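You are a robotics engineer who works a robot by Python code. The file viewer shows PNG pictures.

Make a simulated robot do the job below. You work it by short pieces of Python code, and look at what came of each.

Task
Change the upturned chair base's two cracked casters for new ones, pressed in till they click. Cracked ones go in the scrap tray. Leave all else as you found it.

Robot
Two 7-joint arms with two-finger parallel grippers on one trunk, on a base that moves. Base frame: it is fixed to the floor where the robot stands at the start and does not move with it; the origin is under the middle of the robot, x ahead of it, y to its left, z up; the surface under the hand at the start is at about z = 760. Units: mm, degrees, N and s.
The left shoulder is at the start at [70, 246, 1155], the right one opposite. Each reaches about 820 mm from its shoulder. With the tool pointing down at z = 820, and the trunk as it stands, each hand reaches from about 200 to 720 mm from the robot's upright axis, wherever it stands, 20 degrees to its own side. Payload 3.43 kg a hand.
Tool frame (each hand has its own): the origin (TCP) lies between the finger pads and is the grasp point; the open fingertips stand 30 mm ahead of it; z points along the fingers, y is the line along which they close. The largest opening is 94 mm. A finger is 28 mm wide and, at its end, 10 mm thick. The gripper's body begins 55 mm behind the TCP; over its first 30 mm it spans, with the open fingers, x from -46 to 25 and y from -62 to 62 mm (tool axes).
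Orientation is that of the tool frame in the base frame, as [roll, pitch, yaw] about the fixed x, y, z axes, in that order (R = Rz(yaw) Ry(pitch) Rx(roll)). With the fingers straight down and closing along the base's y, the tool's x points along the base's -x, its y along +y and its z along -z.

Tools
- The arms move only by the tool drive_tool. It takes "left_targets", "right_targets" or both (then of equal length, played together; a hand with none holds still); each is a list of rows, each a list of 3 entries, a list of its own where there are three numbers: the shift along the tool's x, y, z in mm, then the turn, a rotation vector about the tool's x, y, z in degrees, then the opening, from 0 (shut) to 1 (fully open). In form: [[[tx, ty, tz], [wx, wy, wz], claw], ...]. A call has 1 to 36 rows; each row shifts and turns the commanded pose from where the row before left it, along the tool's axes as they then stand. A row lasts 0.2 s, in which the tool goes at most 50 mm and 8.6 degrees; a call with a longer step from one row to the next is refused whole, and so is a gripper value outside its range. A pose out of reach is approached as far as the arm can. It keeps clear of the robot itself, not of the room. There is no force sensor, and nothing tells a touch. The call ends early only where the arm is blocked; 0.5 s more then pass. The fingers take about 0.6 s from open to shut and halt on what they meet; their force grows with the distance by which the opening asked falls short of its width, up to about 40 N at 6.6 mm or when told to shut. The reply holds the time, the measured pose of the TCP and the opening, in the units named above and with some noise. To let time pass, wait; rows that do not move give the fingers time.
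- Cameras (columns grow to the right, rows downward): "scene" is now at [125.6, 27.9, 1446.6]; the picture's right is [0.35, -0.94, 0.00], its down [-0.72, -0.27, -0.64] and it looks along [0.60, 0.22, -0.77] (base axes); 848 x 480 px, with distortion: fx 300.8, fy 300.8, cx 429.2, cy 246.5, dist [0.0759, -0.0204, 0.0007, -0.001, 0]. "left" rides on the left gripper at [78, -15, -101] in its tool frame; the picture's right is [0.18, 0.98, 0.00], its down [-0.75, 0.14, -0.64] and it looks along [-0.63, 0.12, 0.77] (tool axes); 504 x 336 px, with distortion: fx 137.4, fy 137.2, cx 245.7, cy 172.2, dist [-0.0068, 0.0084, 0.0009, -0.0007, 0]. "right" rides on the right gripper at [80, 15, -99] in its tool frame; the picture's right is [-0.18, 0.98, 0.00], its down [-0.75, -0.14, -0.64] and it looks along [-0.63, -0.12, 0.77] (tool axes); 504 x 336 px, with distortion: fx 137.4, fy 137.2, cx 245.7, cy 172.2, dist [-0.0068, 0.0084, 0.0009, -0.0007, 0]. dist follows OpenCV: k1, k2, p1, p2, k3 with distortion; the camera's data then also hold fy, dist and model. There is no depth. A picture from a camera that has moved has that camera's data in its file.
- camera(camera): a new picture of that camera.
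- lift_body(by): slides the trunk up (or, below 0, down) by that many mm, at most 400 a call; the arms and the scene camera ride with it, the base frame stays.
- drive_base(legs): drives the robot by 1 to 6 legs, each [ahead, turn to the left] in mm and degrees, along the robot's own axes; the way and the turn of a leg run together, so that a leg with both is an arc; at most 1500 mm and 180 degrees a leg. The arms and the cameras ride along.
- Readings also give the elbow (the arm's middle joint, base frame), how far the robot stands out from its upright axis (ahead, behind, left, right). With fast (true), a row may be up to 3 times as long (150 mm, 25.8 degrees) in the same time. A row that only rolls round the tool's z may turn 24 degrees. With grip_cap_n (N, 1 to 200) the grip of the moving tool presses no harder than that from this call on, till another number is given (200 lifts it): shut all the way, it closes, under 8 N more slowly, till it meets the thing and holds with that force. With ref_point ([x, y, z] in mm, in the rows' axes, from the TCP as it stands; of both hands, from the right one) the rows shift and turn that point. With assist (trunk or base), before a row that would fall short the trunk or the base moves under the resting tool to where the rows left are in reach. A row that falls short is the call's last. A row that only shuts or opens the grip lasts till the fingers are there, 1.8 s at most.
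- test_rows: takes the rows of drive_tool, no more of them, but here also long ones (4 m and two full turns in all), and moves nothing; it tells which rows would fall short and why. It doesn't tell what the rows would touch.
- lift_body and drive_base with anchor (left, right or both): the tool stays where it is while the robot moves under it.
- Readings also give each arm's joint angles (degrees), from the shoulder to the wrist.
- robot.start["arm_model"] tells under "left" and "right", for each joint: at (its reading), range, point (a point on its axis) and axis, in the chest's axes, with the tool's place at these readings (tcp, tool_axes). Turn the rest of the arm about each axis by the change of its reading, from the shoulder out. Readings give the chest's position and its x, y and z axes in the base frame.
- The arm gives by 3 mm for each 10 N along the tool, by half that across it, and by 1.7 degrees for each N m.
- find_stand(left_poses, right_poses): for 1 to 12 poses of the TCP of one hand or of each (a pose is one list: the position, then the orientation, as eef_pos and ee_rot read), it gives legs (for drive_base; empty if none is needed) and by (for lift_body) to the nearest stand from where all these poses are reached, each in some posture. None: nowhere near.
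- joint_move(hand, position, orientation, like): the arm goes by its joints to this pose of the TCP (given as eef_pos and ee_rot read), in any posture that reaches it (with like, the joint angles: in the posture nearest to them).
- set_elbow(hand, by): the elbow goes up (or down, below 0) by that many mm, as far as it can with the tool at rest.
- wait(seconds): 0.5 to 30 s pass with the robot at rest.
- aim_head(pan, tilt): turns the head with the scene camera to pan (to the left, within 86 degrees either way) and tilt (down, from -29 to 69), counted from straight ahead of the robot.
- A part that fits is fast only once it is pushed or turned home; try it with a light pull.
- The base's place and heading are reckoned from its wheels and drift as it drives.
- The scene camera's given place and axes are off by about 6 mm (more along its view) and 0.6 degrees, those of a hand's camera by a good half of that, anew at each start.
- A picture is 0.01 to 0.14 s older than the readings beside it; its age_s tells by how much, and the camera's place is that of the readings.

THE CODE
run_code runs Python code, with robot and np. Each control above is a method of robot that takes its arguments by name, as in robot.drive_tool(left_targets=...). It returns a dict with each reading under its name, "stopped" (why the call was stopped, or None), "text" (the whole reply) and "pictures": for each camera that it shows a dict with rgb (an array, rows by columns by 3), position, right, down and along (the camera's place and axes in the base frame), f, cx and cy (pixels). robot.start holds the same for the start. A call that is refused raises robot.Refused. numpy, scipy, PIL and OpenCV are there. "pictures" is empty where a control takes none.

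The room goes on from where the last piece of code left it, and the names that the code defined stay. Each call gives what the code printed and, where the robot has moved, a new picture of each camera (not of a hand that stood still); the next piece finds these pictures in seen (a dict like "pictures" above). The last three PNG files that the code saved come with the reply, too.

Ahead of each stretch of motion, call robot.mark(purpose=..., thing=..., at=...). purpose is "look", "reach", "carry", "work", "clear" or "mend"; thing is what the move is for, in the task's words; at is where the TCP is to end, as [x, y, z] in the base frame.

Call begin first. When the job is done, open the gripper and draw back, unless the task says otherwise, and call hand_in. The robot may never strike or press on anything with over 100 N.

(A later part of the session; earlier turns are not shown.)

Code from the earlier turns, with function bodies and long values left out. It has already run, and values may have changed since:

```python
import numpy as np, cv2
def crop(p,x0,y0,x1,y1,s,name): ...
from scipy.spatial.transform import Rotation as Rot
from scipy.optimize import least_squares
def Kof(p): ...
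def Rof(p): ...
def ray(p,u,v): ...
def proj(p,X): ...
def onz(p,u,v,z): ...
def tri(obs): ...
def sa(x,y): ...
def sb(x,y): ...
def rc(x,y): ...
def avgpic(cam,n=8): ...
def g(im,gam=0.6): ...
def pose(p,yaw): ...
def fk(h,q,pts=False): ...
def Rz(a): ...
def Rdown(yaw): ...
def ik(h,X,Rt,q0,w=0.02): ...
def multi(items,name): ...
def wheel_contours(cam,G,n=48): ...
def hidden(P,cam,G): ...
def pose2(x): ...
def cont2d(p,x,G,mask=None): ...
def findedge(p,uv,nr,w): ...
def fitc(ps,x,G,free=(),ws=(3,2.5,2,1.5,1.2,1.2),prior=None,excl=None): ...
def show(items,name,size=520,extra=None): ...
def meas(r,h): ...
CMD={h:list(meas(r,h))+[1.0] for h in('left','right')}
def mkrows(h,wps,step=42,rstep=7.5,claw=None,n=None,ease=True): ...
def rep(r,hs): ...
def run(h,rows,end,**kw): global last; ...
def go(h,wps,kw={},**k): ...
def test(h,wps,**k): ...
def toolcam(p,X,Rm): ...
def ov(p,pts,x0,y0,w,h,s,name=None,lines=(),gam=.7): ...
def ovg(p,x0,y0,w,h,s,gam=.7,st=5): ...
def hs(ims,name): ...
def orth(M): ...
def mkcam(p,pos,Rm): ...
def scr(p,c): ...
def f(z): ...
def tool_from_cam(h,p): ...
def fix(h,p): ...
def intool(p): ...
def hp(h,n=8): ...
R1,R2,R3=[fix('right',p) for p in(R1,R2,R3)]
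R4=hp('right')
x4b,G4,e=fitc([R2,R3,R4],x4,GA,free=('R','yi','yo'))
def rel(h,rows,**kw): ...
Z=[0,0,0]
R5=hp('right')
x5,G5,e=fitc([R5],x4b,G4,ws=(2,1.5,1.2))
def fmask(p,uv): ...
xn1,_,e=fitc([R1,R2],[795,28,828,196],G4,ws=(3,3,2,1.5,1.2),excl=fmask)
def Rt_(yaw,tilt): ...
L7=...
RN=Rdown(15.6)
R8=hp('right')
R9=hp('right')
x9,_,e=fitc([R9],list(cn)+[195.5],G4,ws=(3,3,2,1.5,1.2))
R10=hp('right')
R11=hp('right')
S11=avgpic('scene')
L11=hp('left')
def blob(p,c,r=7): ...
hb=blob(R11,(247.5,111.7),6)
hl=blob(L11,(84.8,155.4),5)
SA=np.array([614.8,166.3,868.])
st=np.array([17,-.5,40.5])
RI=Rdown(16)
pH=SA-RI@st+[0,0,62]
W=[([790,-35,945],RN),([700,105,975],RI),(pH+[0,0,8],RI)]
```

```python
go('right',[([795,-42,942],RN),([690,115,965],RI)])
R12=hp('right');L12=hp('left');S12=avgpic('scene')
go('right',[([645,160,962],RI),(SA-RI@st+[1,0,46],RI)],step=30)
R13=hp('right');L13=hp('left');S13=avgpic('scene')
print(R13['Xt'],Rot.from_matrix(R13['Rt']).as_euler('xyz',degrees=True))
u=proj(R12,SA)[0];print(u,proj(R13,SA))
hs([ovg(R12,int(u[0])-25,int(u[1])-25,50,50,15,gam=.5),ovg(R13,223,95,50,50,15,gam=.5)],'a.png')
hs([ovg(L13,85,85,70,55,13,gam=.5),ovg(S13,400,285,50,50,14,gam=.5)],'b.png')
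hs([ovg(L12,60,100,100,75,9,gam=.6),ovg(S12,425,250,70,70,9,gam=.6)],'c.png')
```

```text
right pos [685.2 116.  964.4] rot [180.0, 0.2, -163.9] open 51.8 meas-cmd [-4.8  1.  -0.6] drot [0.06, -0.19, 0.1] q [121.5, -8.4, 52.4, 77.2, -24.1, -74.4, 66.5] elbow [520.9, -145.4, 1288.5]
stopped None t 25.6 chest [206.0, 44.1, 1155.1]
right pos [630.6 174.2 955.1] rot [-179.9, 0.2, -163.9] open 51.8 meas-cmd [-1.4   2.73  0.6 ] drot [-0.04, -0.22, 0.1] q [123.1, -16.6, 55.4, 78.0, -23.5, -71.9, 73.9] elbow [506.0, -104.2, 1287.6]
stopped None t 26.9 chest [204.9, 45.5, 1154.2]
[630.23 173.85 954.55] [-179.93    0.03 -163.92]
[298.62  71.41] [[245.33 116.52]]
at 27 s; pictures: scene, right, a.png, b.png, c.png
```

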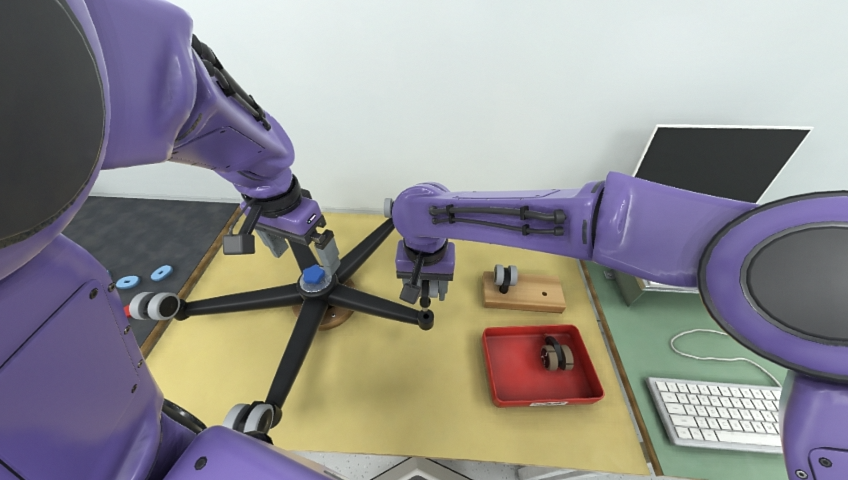

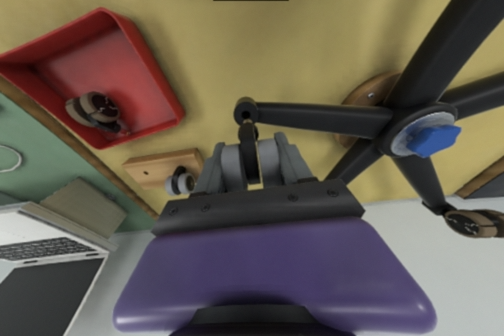

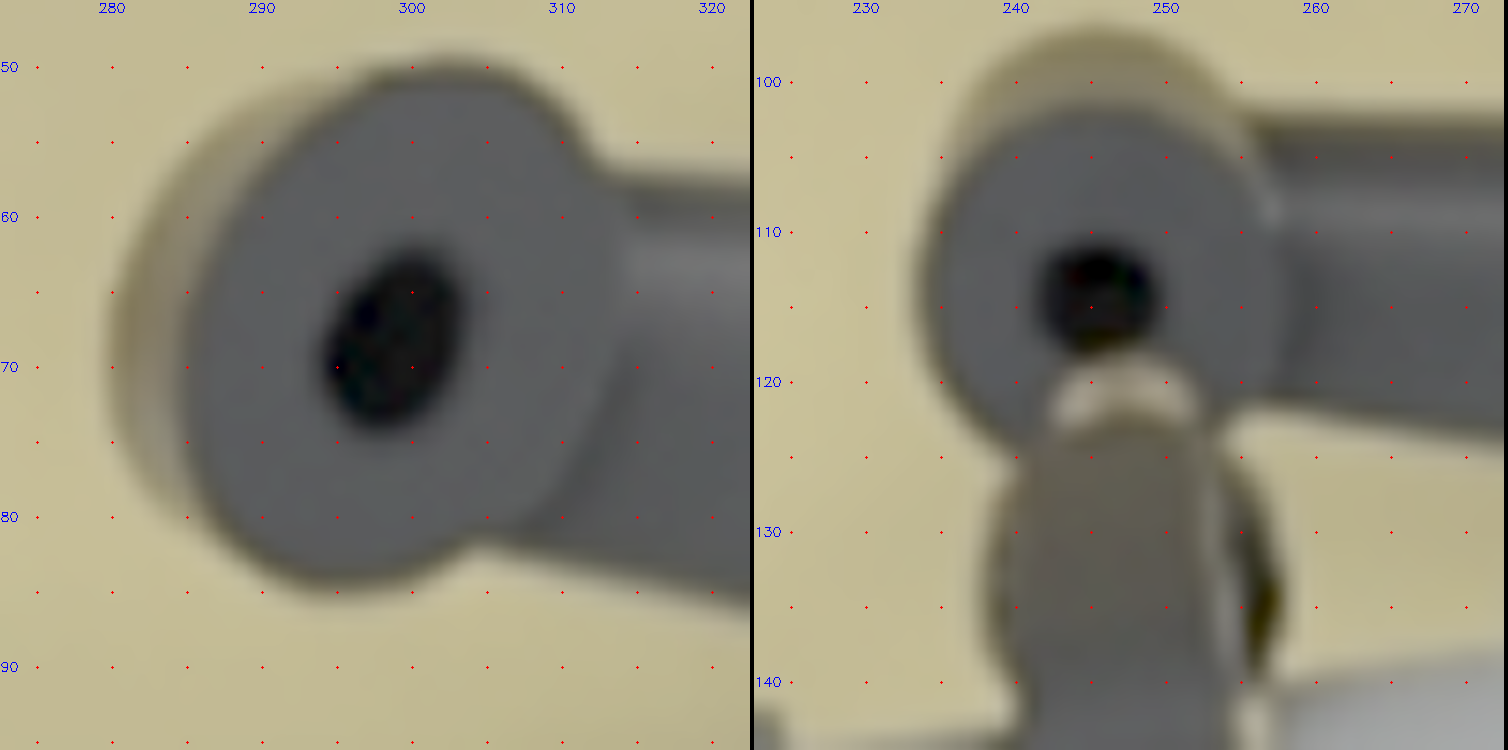

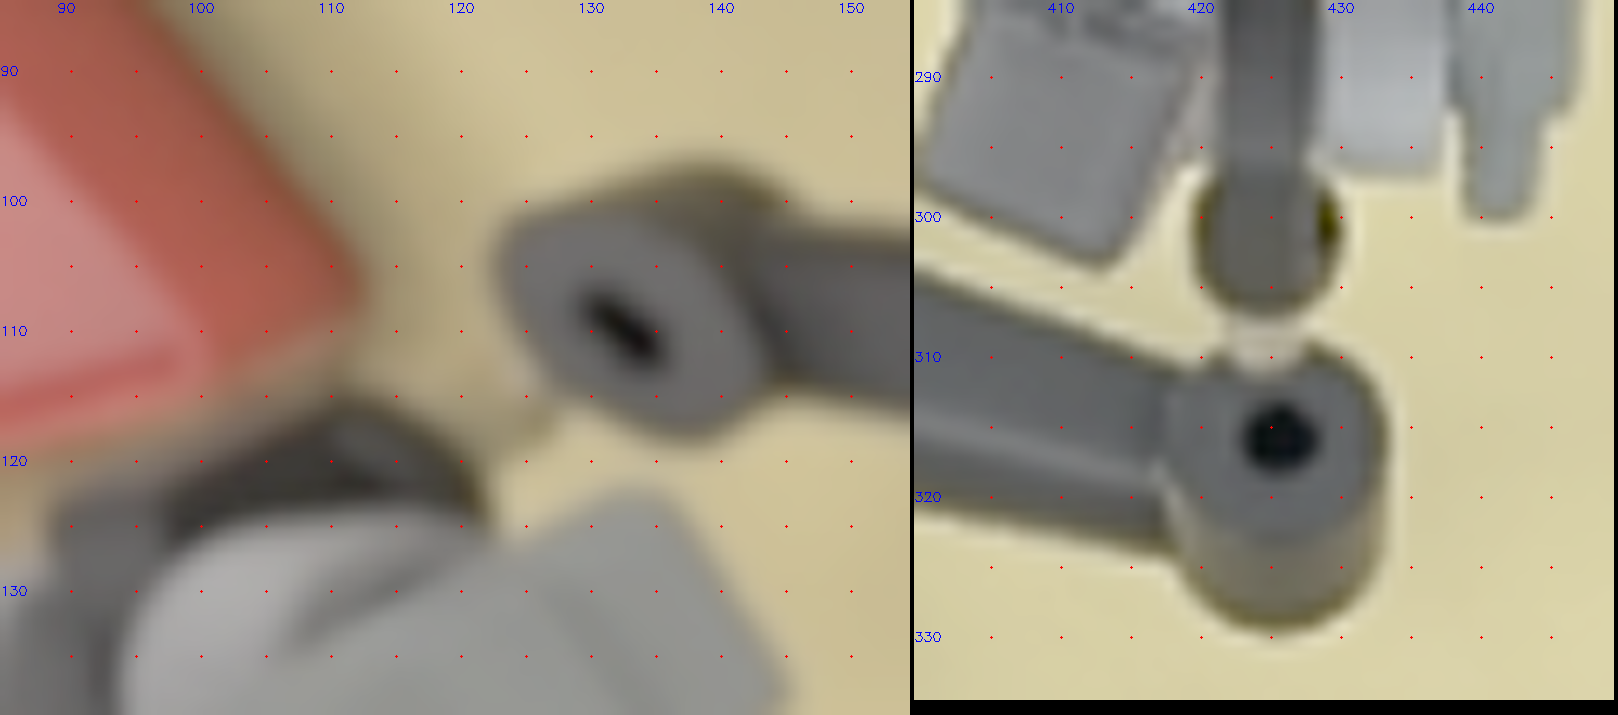

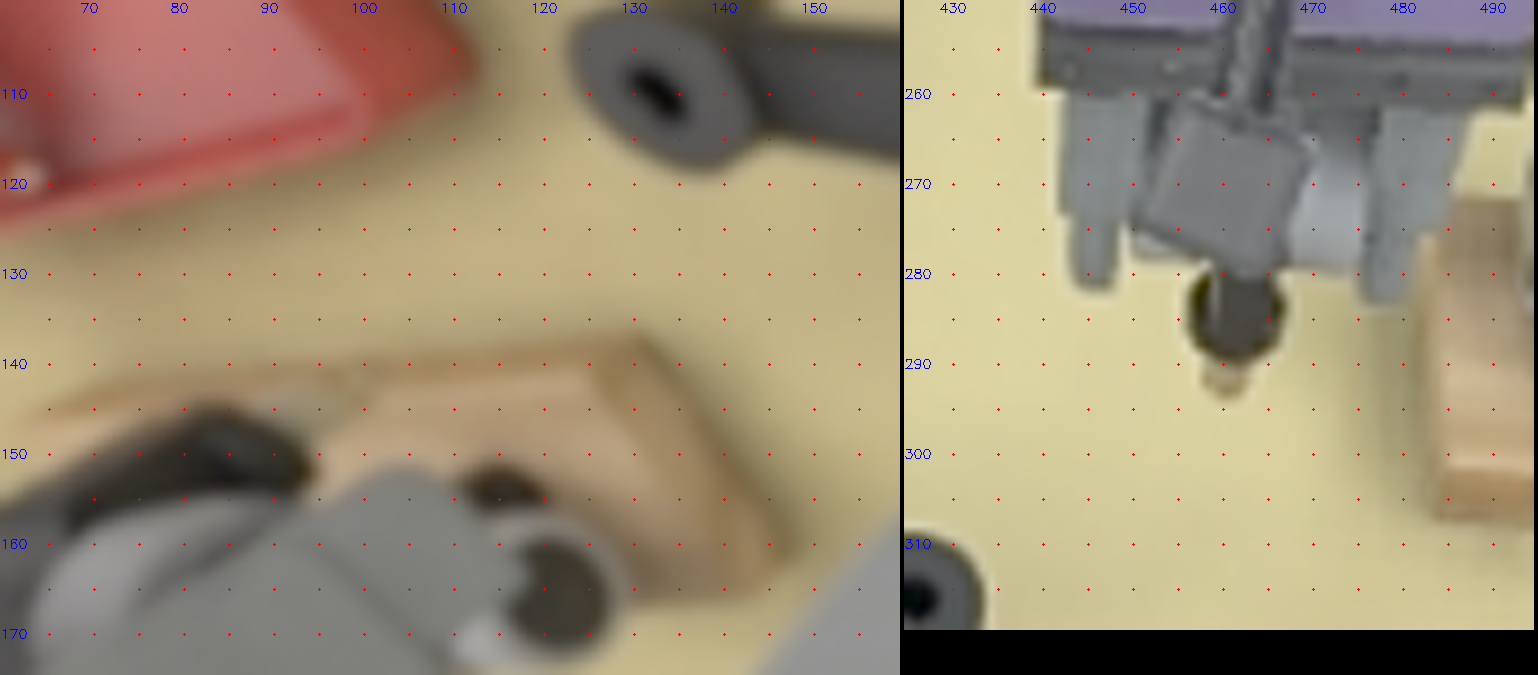

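```python
def circ(c,r,a0=0,a1=360,n=48):
    th=np.radians(np.linspace(a0,a1,n,endpoint=(a1-a0)<360));return np.array(c)+r*np.c_[np.cos(th),np.sin(th),0*th],np.c_[-np.sin(th),np.cos(th),0*th]
def fitcirc(obs,c,rs,fixz=None,freer=True,ws=(3,2,1.5,1.2)):
    """obs: (p, index of radius, a0,a1)"""
    z=np.r_[c,rs].astype(float);z0=z.copy()
    def pr(z,o):
        p,k,a0,a1=o;P,T=circ(z[:3],z[3+k],a0,a1,max(8,int((a1-a0)/8)));uv=proj(p,P);t=proj(p,P+.05*T)-uv;t/=np.linalg.norm(t,axis=1)[:,None];return uv,np.c_[-t[:,1],t[:,0]]
    for w in ws:
        E=[findedge(o[0],*pr(z,o),w) for o in obs]
        def f(z):
            o=[]
            for ob,(e,wt) in zip(obs,E):
                uv,nr=pr(z,ob);o.append(((uv-e)*nr).sum(1)*wt)
            o.append((z[3:]-z0[3:])*(.01 if freer else 100))
            if fixz is not None:o.append([100*(z[2]-fixz)])
            return np.concatenate(o)
        s=least_squares(f,z,loss='soft_l1',f_scale=.25);z=s.x
    return z,float(np.sqrt(np.mean(s.fun**2)))
c0=tri([(R12,298.7,68.2),(R13,245.4,114.5)]);print(c0)
o12=[(R12,0,0,360),(R12,1,-220,40)];o13=[(R13,0,70,320),(R13,1,140,330)]
zA,e=fitcirc(o12+o13,c0[0],[5.8,17]);print(zA,e)
for o in(o12,o13): print(fitcirc(o,zA[:3],zA[3:],freer=False), fitcirc(o,zA[:3],zA[3:],fixz=zA[2]))
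print(fitcirc([(L13,0,0,360),(L13,1,150,400)],zA[:3],zA[3:],fixz=zA[2]))
print('block hole',fitcirc([(R11,0,0,360)],[805,-76,788],[5.8],fixz=788))
zs,e=fitcirc(o13,zA[:3],zA[3:],fixz=zA[2]);print('socket in tool',R13['Rt'].T@(zs[:3]-R13['Xt']))
T13=intool(R13)
for zt in(58,60,62,64):
    print('stem tip',zt,fitcirc([(T13,0,-75,75)],[17.2,-.5,zt],[5.4],fixz=zt,freer=False,ws=(2,1.5,1.2)))
for zt in(38,40):
    print('collar',zt,fitcirc([(T13,0,-110,110)],[17.2,-.5,zt],[10.5],fixz=zt,ws=(2,1.5,1.2)))
stp=np.vstack([circ([17.2,-.5,z],r)[0] for z,r in((40,11),(62,5.4))])
stw=stp@R13['Rt'].T+R13['Xt']
sk=np.vstack([circ(zA[:3],r)[0] for r in zA[3:]])
hs([ov(R13,np.vstack([stw,sk]),223,95,50,50,15,gam=.5),ov(L13,np.vstack([stw,sk]),100,90,50,50,15,gam=.5)],'a.png')
```

```text
(array([612.14, 165.9 , 867.14]), [0.4, 0.4])
[612.33 165.92 867.21   5.58  16.66] 0.22976128447680524
(array([612.22, 165.5 , 868.14,   5.58,  16.66]), 0.15040388683688966) (array([612.23, 165.79, 867.21,   5.63,  16.73]), 0.14229995774405627)
(array([612.94, 166.22, 866.27,   5.58,  16.66]), 0.12093433118951655) (array([612.71, 166.24, 867.21,   5.65,  16.62]), 0.10582608908260722)
(array([615.5 , 165.21, 867.21,   4.98,  16.27]), 0.2219458601137708)
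block hole (array([805.28, -75.94, 788.  ,   5.66]), 0.061723815499775125)
socket in tool [18.98 -2.37 87.34]
stem tip 58 (array([18.14, -0.37, 58.  ,  5.4 ]), 0.12553986776912823)
stem tip 60 (array([17.49, -0.47, 60.  ,  5.4 ]), 0.15502079216592987)
stem tip 62 (array([16.87, -0.61, 62.  ,  5.4 ]), 0.16329781993557635)
stem tip 64 (array([16.22, -0.72, 64.  ,  5.4 ]), 0.1731095665177361)
collar 38 (array([15.34, -0.46, 38.  , 10.96]), 0.27960173324012905)
collar 40 (array([17.83, -0.03, 40.  , 10.32]), 0.4091080240216241)
at 27 s; pictures: a.png
```

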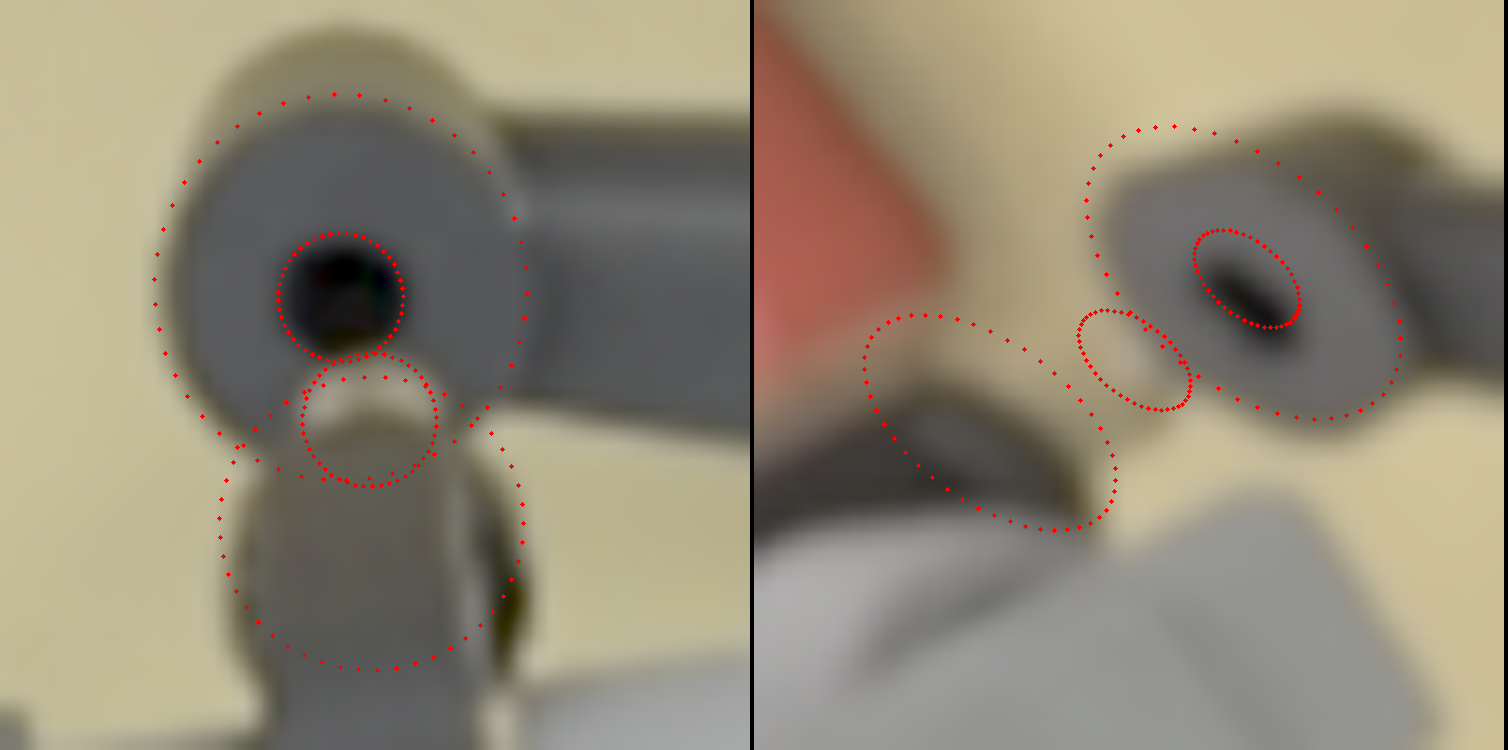

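```python
hs([ovg(R9,328,95,65,50,13,gam=.45),ovg(R11,305,82,50,45,14,gam=.45)],'a.png')
hs([ovg(L12,55,130,55,40,15,gam=.6),ovg(L13,85,100,50,40,15,gam=.6)],'b.png')
u=proj(R8,[670,-105,785])[0];print(u)
hs([ovg(R8,200,0,70,70,11,gam=.6),ovg(R13,58,80,80,65,10,gam=.6)],'c.png')
```

```text
[236.94  10.48]
at 27 s; pictures: a.png, b.png, c.png
```

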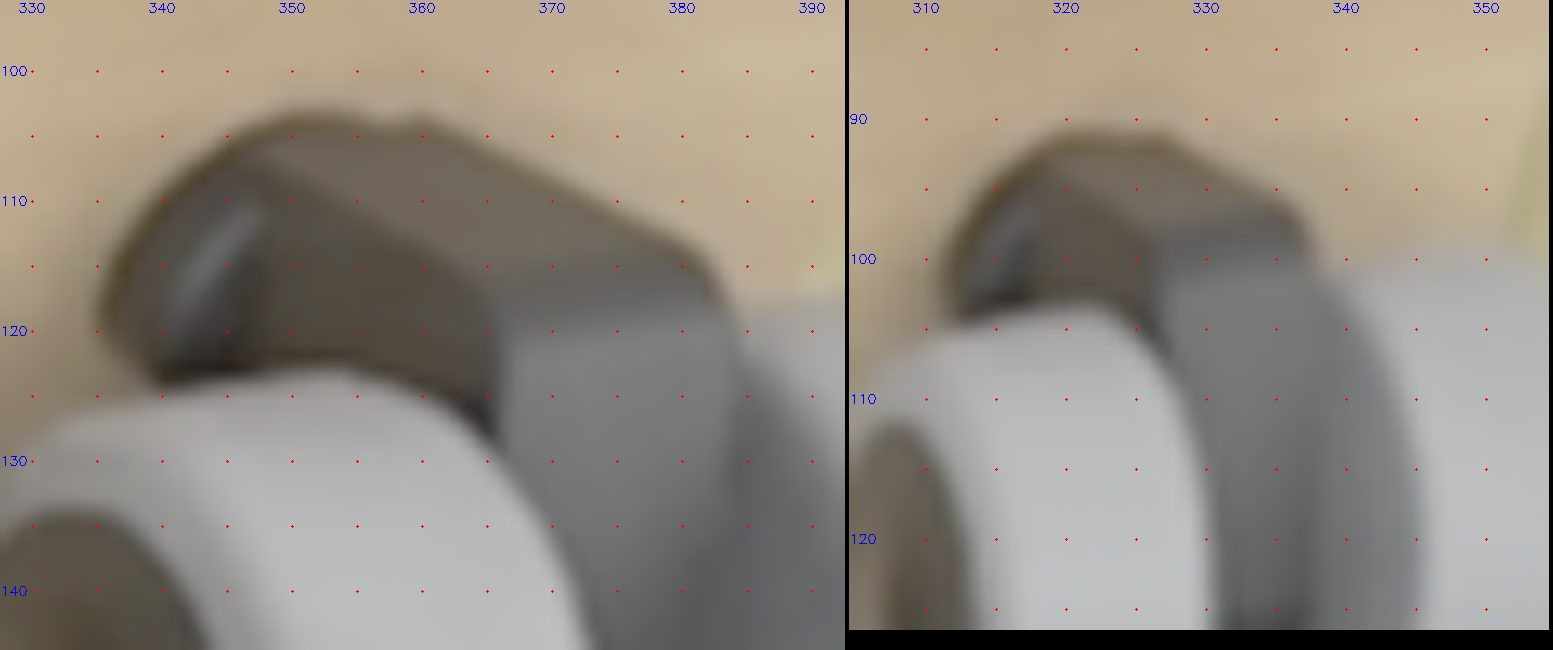

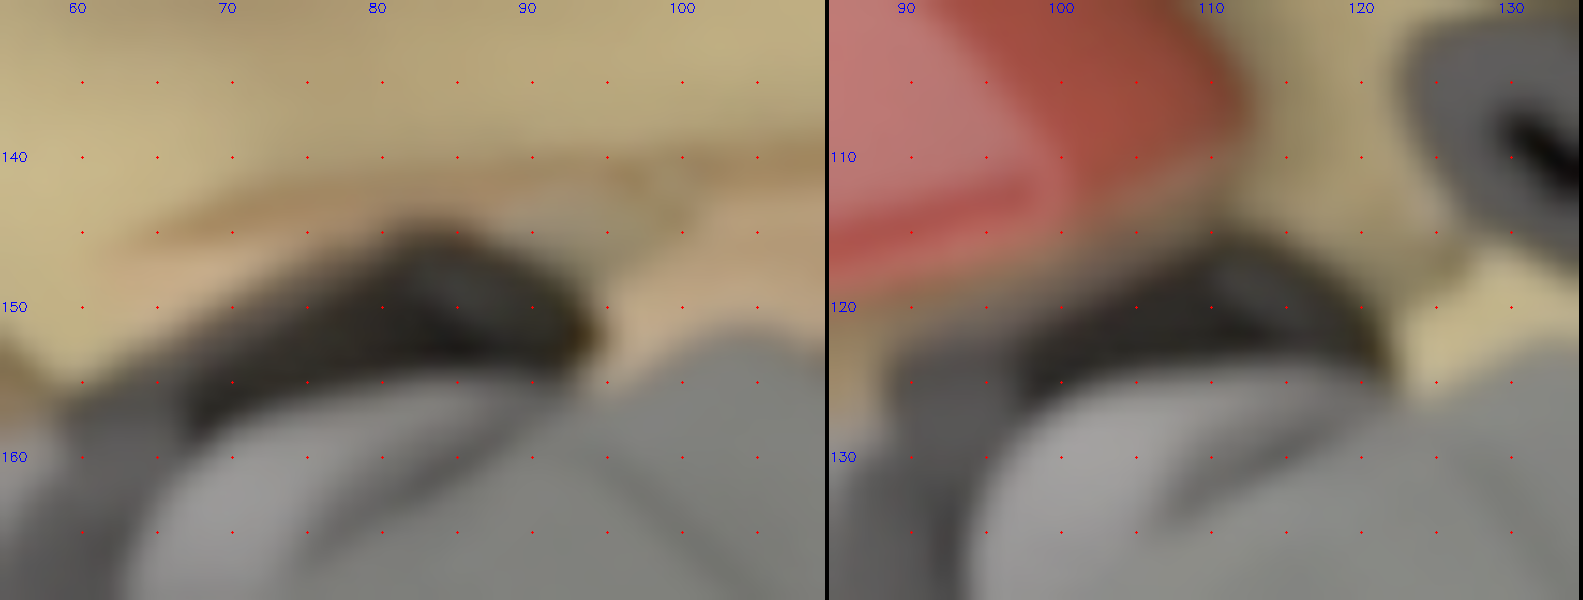

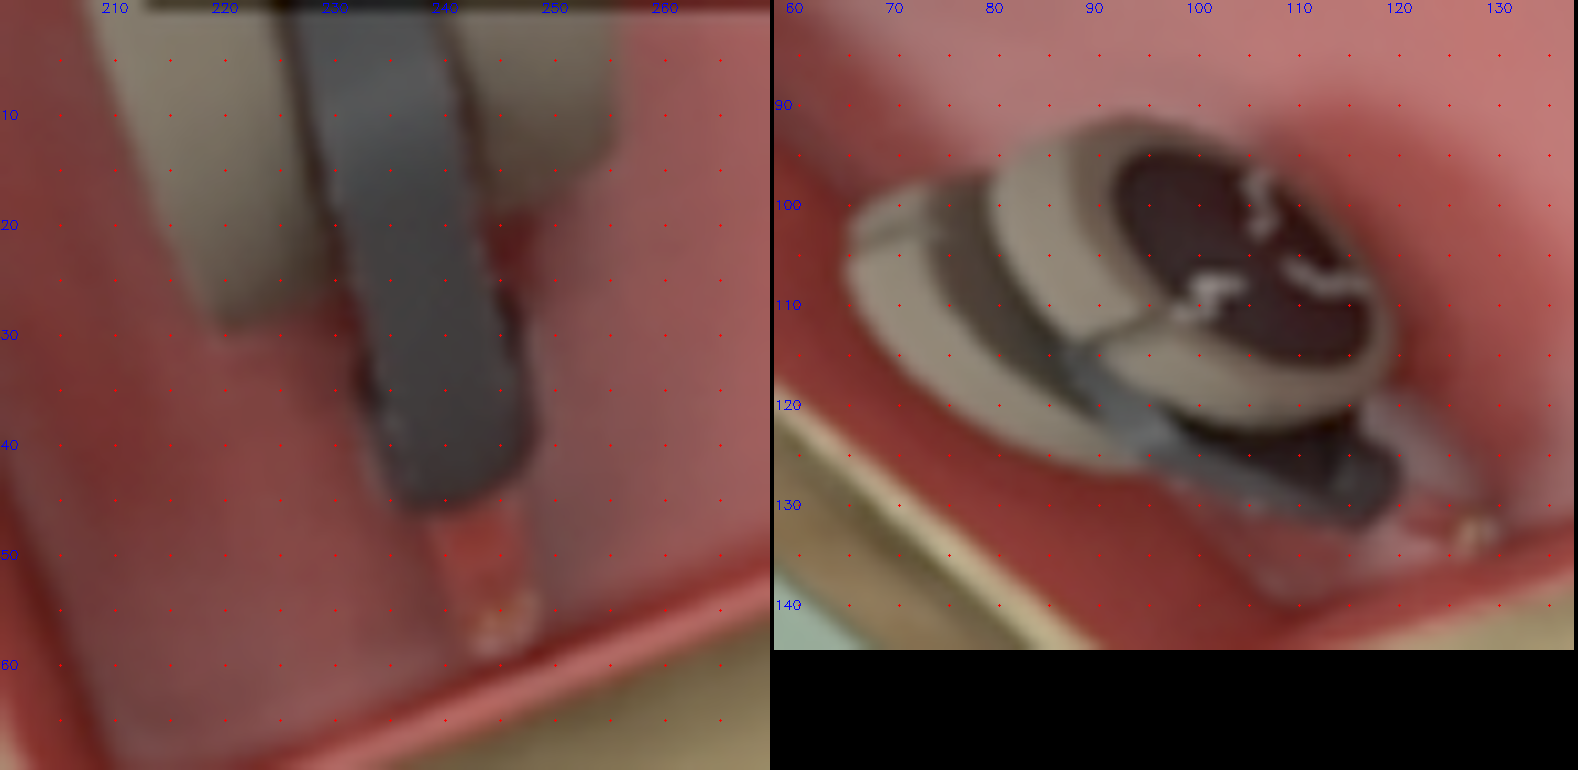

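```python
def linefit(p,a,b,w=1.5,n=20):
    a,b=np.array(a,float),np.array(b,float);uv=a+np.outer(np.linspace(0,1,n),b-a);t=(b-a)/np.linalg.norm(b-a);nr=np.tile([-t[1],t[0]],(n,1))
    e,wt=findedge(p,uv,nr,w);D=np.array([ray(p,*q)[1] for q in e[wt>0]]);return np.linalg.svd(D)[2][-1],e[wt>0]
def lean(N,xax,up): return np.degrees(np.arctan(-(N@up)/(N@xax)))   # line dir = up + tan*xax
xa=Rz(195.6)@[1,0,0]
for p,a,b in[(R9,(362,104.4),(379,112)),(R9,(349,108.2),(361,114.2)),(R11,(328.5,91.7),(335,95.3))]:
    N,e=linefit(p,a,b);print('n1 lean (+ = top toward robot)',lean(N,xa,np.array([0,0,1.])),len(e))
for p,rp,a,b in[(L12,R12,(63,154.3),(77,147.3)),(L12,R12,(69,154.5),(80,148)),(L13,R13,(99,122),(109,117))]:
    N,e=linefit(p,a,b,2);print('held lean',lean(N,rp['Rt'][:,0],-rp['Rt'][:,2]),len(e))
xo,Go,e=fitc([R2,R3,R4,R5],x4b,G4,free=('R','yi','yo'),ws=(2,1.5,1.2));print(xo,Go,e, 'offset',zA[:3]-xo[:3])
for p in (R4,R5): print(fitc([p],xo,Go,ws=(2,1.5,1.2)))
for p in (R8,R9,R10): print(fitc([p],x9,Go,ws=(2,1.5,1.2)))
x,Gq,e=fitc([R1,R9,R11,R13],xn1,Go,free=('R','yi','yo','rh'),ws=(3,2,1.5,1.2));print('n1',x,Gq,e)
show([(R9,x,Gq),(R11,x,Gq),(R5,xo,Go)],'a.png')
```

```text
n1 lean (+ = top toward robot) -3.3760731115220373 20
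n1 lean (+ = top toward robot) -2.9940196389746547 20
n1 lean (+ = top toward robot) -2.660307858372001 20
held lean -1.697246975782967 20
held lean -6.784141419688596 13
held lean -3.5039206829003238 20
[593.9  160.65 906.55  16.22] {'R': np.float64(24.810765990310767), 'yi': np.float64(8.182298710818216), 'yo': np.float64(23.725567455109925), 'rh': 18.5, 'bv': 1.2} 0.37261552853857055 offset [ 18.43   5.27 -39.35]
(array([593.49, 160.67, 905.1 ,  16.03]), {'R': np.float64(24.810765990310767), 'yi': np.float64(8.182298710818216), 'yo': np.float64(23.725567455109925), 'rh': 18.5, 'bv': 1.2}, 0.2614542254099089)
(array([593.99, 160.61, 906.25,  16.46]), {'R': np.float64(24.810765990310767), 'yi': np.float64(8.182298710818216), 'yo': np.float64(23.725567455109925), 'rh': 18.5, 'bv': 1.2}, 0.26939720340120993)
(array([826.65, -69.68, 822.78, 194.73]), {'R': np.float64(24.810765990310767), 'yi': np.float64(8.182298710818216), 'yo': np.float64(23.725567455109925), 'rh': 18.5, 'bv': 1.2}, 0.3834198645666246)
(array([826.86, -68.94, 825.19, 194.82]), {'R': np.float64(24.810765990310767), 'yi': np.float64(8.182298710818216), 'yo': np.float64(23.725567455109925), 'rh': 18.5, 'bv': 1.2}, 0.23464726895952248)
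(array([826.85, -69.83, 824.85, 194.81]), {'R': np.float64(24.810765990310767), 'yi': np.float64(8.182298710818216), 'yo': np.float64(23.725567455109925), 'rh': 18.5, 'bv': 1.2}, 0.22091444744315344)
n1 [800.39  27.79 824.3  195.18] {'R': np.float64(24.75053530412467), 'yi': np.float64(7.928750221007697), 'yo': np.float64(23.898232425980154), 'rh': np.float64(19.071577196029395), 'bv': 1.2} 0.33491326601144106
at 27 s; pictures: a.png
```

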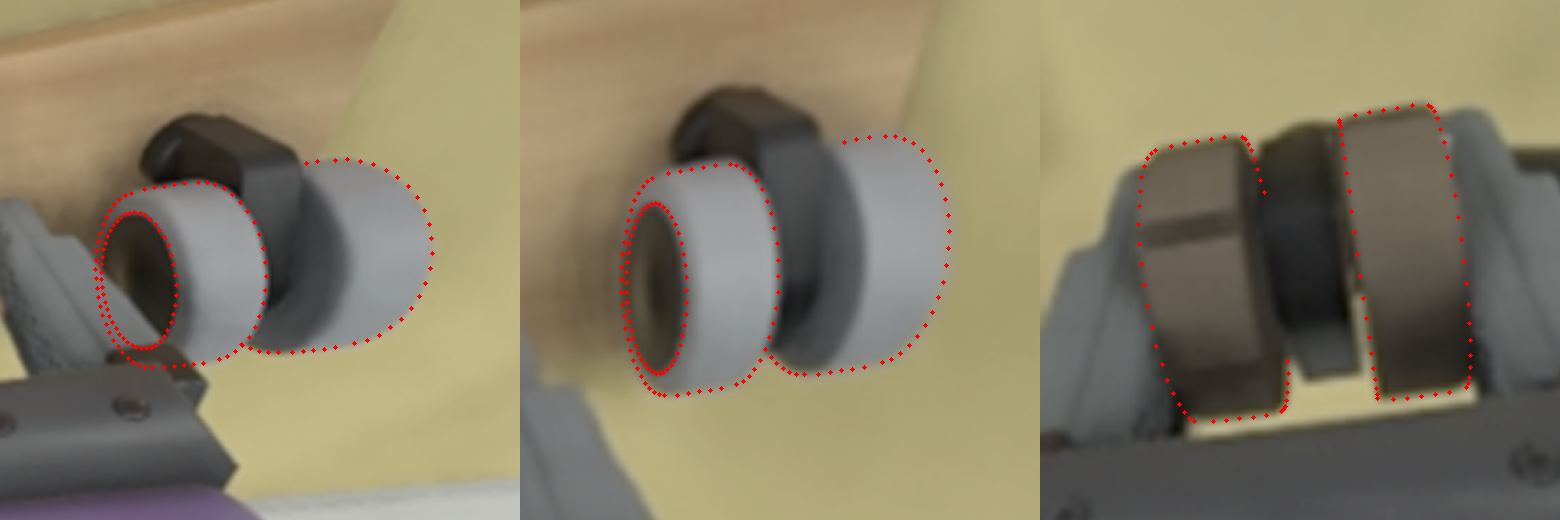

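```python
SA=np.array([612.6,166.1,867.2]);tip=np.array([17.2,-.5,61.])
RI=Rt_(16,3.3)
Xd=SA+[0,0,5]-RI@tip;print(Xd)
off=np.array([1.2,-1.2,0])
go('right',[(Xd+off,RI)],n=3)
def look(h,SA,tip,name='a.png'):
    p=hp(h);T=intool(p);tw=p['Xt']+p['Rt']@tip
    print('Xt',p['Xt'],Rot.from_matrix(p['Rt']).as_euler('xyz',degrees=True),'cmd-Xt',CMD[h][0]-p['Xt'],'tip-socket',tw-SA)
    return p,tw
R14,tw=look('right',SA,tip);L14=hp('left');S14=avgpic('scene')
z14,e=fitcirc([(R14,1,125,345)],SA,zA[3:],fixz=SA[2],freer=False);print(z14,e,'tip-socket(now)',tw-z14[:3])
sk=np.vstack([circ(z14[:3],r)[0] for r in zA[3:]])
hs([ovg(R14,223,97,50,50,15,gam=.5),ov(R14,sk,223,97,50,50,15,gam=.5)],'a.png')
hs([ovg(L14,100,90,50,45,15,gam=.5),ovg(S14,403,293,45,45,15,gam=.5)],'b.png')
```

```text
[625.59 170.35 934.09]
right pos [626.1 169.6 935.4] rot [179.9, 3.2, -164.0] open 51.8 meas-cmd [-0.69  0.45  1.31] drot [0.07, 0.12, 0.01] q [123.0, -16.5, 54.1, 82.4, -30.2, -64.8, 75.8] elbow [507.4, -106.7, 1288.4]
stopped None t 27.8 chest [205.3, 43.5, 1156.1]
Xt [626.46 170.96 934.53] [ 179.99    3.37 -163.92] cmd-Xt [ 0.33 -1.82 -0.44] tip-socket [0.94 0.63 5.42]
[614.01 166.66 867.2    5.58  16.66] 0.11442211260033117 tip-socket(now) [-0.47  0.07  5.42]
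at 28 s; pictures: scene, right, a.png, b.png
```

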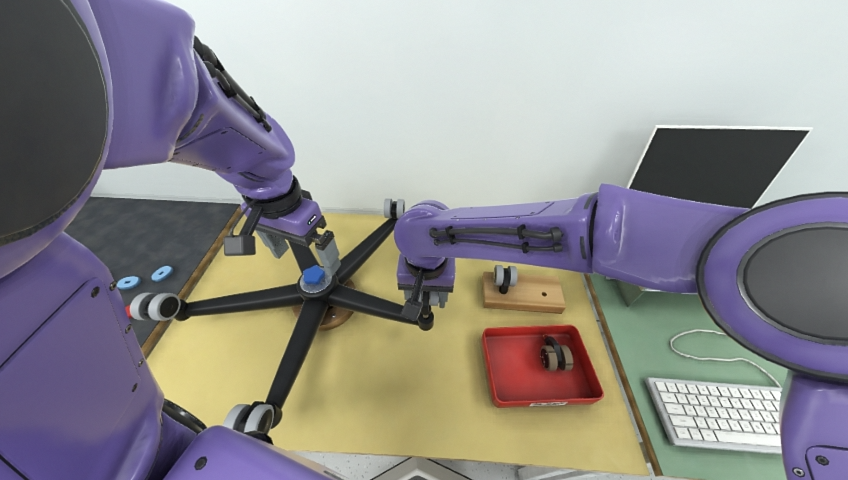

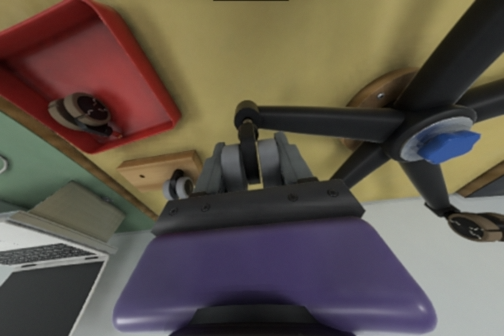

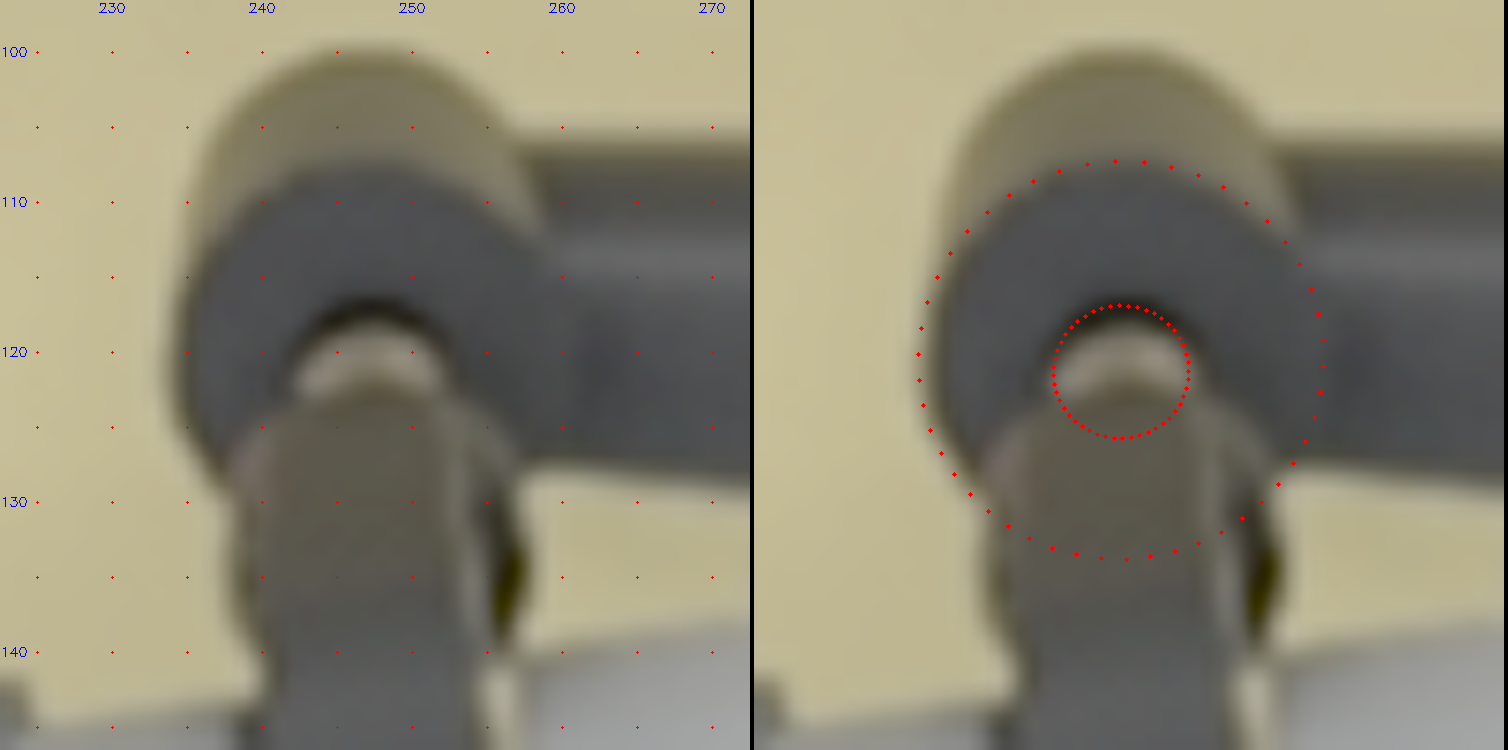

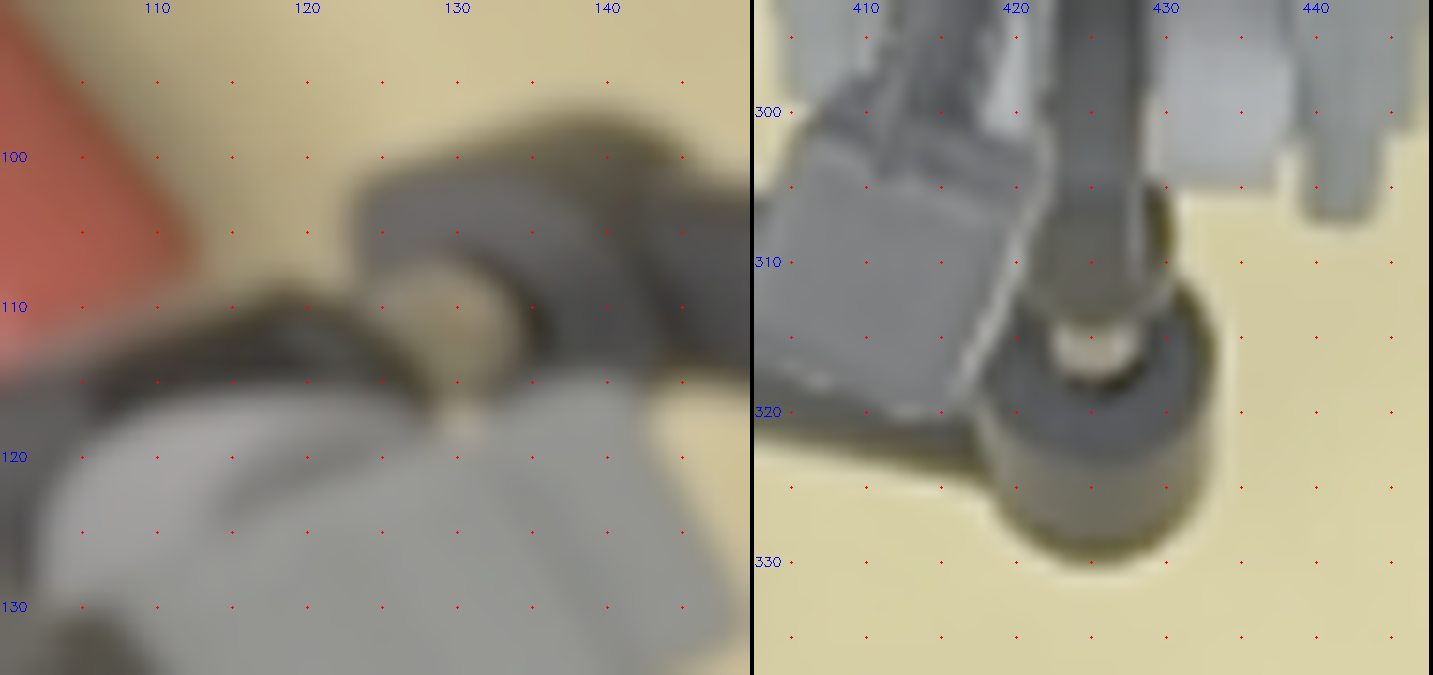

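```python
robot.mark(purpose="work",thing="new caster: press it into the near socket till it clicks",at=[626,171,909.5])
go('right',[(CMD['right'][0]+[.3,-.1,-15],RI)],n=4,ease=False)
R15,tw=look('right',SA,tip);L15=hp('left')
def inhand(p,x0=(-5.6,-.4,3.2),GG=None):
    T=intool(p);T2=mkcam(T,np.diag([-1.,1,-1])@T['position'],np.diag([-1.,1,-1])@Rof(T))
    x,_,e=fitc([T2],[-x0[0],x0[1],-x0[2],180],GG or Go,ws=(3,2,1.5,1.2));c=np.array([-x[0],x[1],-x[2]])
    print('wheel centre in tool',c,'yaw',round(x[3]-180,2),'world',p['Xt']+p['Rt']@c,'e',round(e,2));return c
inhand(R14);inhand(R15)
hs([ovg(R15,223,97,50,50,15,gam=.5),ovg(L15,100,90,50,45,15,gam=.5)],'a.png')
```

```text
right pos [626.5 170.5 918.4] rot [179.9, 3.3, -164.0] open 51.8 meas-cmd [-0.59  1.45 -0.69] drot [0.1, 0.03, 0.01] q [121.6, -17.5, 52.6, 82.0, -31.2, -62.9, 75.4] elbow [510.7, -100.7, 1280.9]
stopped None t 29.1 chest [204.9, 43.5, 1156.1]
Xt [625.7  169.38 920.4 ] [ 179.9     3.29 -163.92] cmd-Xt [ 1.39 -0.34 -1.31] tip-socket [ 0.08 -0.88 -8.69]
wheel centre in tool [-5.29 -0.3   2.65] yaw -0.19 world [631.77 172.18 932.19] e 0.27
wheel centre in tool [-5.22 -0.3   2.52] yaw -0.16 world [630.93 170.58 918.18] e 0.27
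at 29 s; pictures: scene, right, a.png
```

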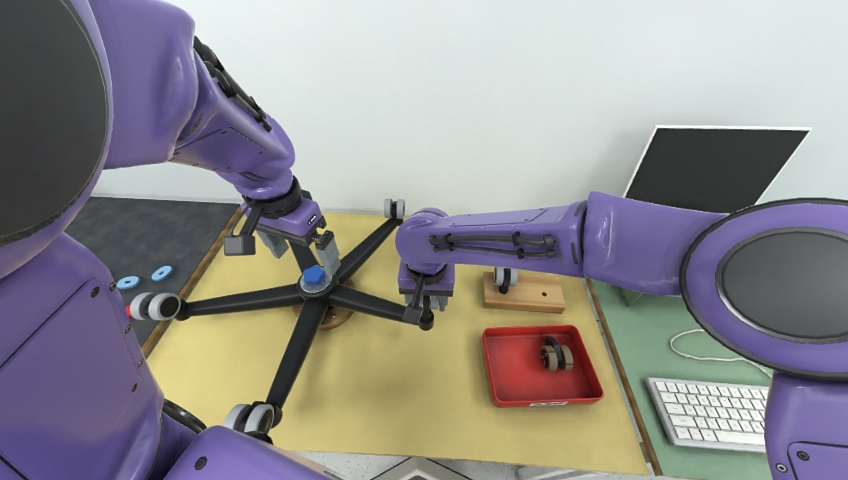

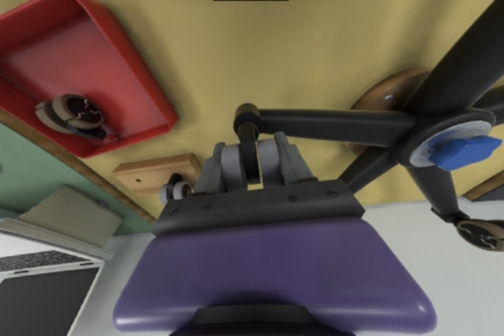

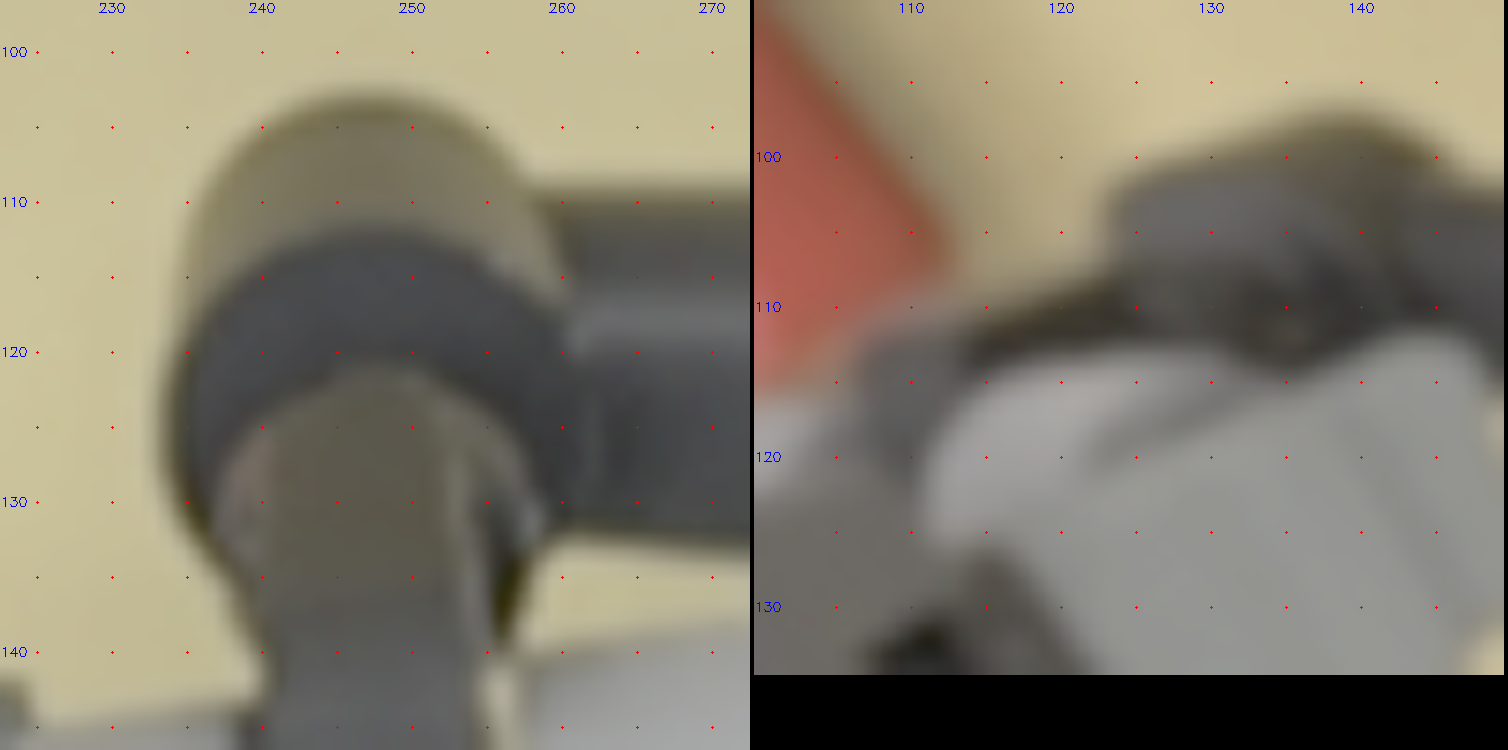

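```python
go('right',[(CMD['right'][0]+[0,0,-21],RI)],n=6,ease=False)
R16,tw=look('right',SA,tip);L16=hp('left')
inhand(R16)
z16,e=fitcirc([(R16,1,125,345)],SA,zA[3:],fixz=SA[2],freer=False);print(z16,e)
hs([ovg(R16,223,97,50,50,15,gam=.5),ovg(L16,100,90,50,45,15,gam=.5)],'a.png')
```

```text
right pos [626.5 169.7 910.4] rot [180.0, 3.2, -164.0] open 51.8 meas-cmd [-0.59  0.65 12.31] drot [-0.03, 0.1, 0.0] q [117.3, -16.3, 54.5, 80.9, -36.0, -65.2, 78.3] elbow [521.7, -105.6, 1262.5]
stopped None t 30.6 chest [202.2, 43.0, 1154.9]
Xt [626.61 170.5  908.7 ] [ 179.96    3.15 -163.99] cmd-Xt [  0.48  -1.46 -10.61] tip-socket [  0.85   0.15 -20.36]
wheel centre in tool [-5.29 -0.31  2.69] yaw -0.23 world [631.91 171.7  906.3 ] e 0.3
[613.42 166.32 867.2    5.58  16.66] 0.1838199381236498
at 31 s; pictures: scene, right, a.png
```

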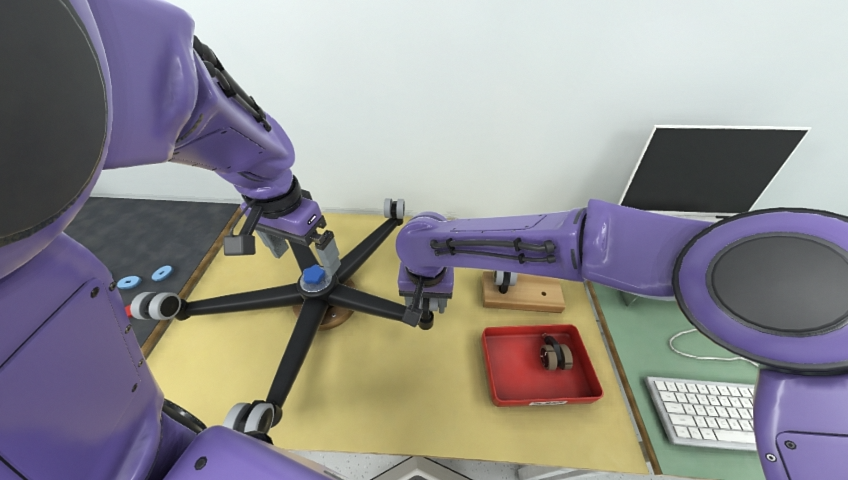

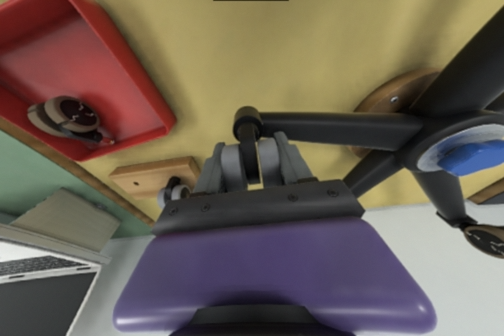

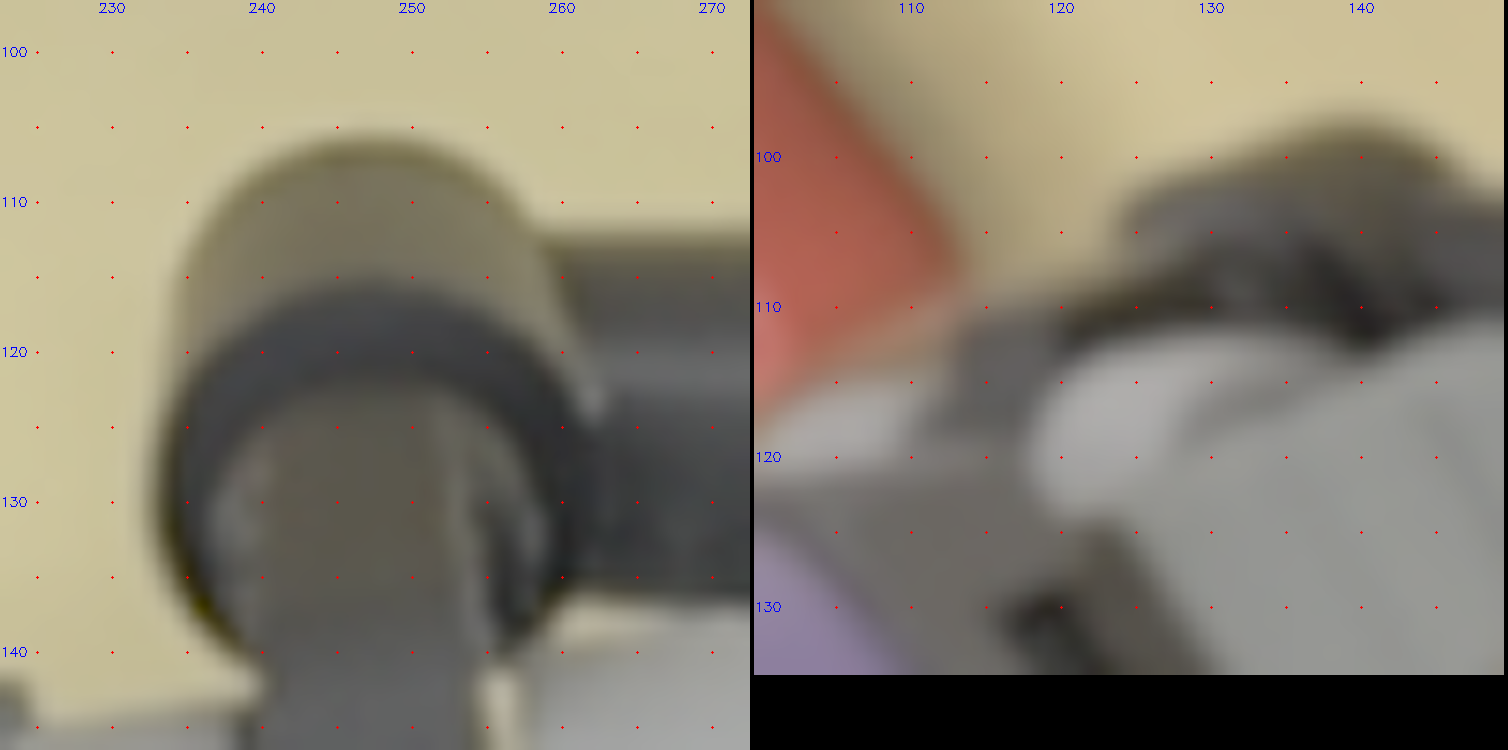

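```python
def bosspos(p,SA,rr=(5.58,16.66),a=(125,345)):
    # height of the boss relative to the hand, taking the stem's x,y in the tool as fixed: use image shift of its near rim
    z,e=fitcirc([(p,1,*a)],SA,list(rr),fixz=SA[2],freer=False);o,d=p['position'],z[:3]-p['position'];T=intool(p);dt=p['Rt'].T@d
    return proj(p,z[:3])[0]
robot.mark(purpose="work",thing="new caster in the near socket: light pull to check it",at=[626,170,912.5])
c=CMD['right'][0].copy();c[2]=912.7
go('right',[(c,RI)],n=4,ease=False)
R17,tw=look('right',SA,tip);L17=hp('left');inhand(R17)
for p in(R14,R15,R16,R17):print(bosspos(p,SA))
hs([ovg(R16,223,97,50,50,15,gam=.5),ovg(R17,223,97,50,50,15,gam=.5)],'a.png')
```

```text
right pos [626.5 169.7 910.5] rot [180.0, 3.2, -164.0] open 51.8 meas-cmd [-0.59  0.65 -2.2 ] drot [-0.03, 0.1, 0.0] q [118.0, -16.2, 54.5, 81.6, -35.9, -64.7, 78.4] elbow [518.3, -105.9, 1268.6]
stopped None t 31.8 chest [205.9, 43.7, 1154.0]
Xt [626.63 170.5  908.71] [ 179.97    3.16 -163.98] cmd-Xt [ 0.47 -1.46  3.99] tip-socket [  0.88   0.14 -20.34]
wheel centre in tool [-5.24 -0.34  2.53] yaw -0.21 world [631.88 171.66 906.48] e 0.3
[246.97 121.4 ]
[247.33 126.25]
[247.52 130.58]
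[247.51 130.58]
at 32 s; pictures: scene, a.png
```

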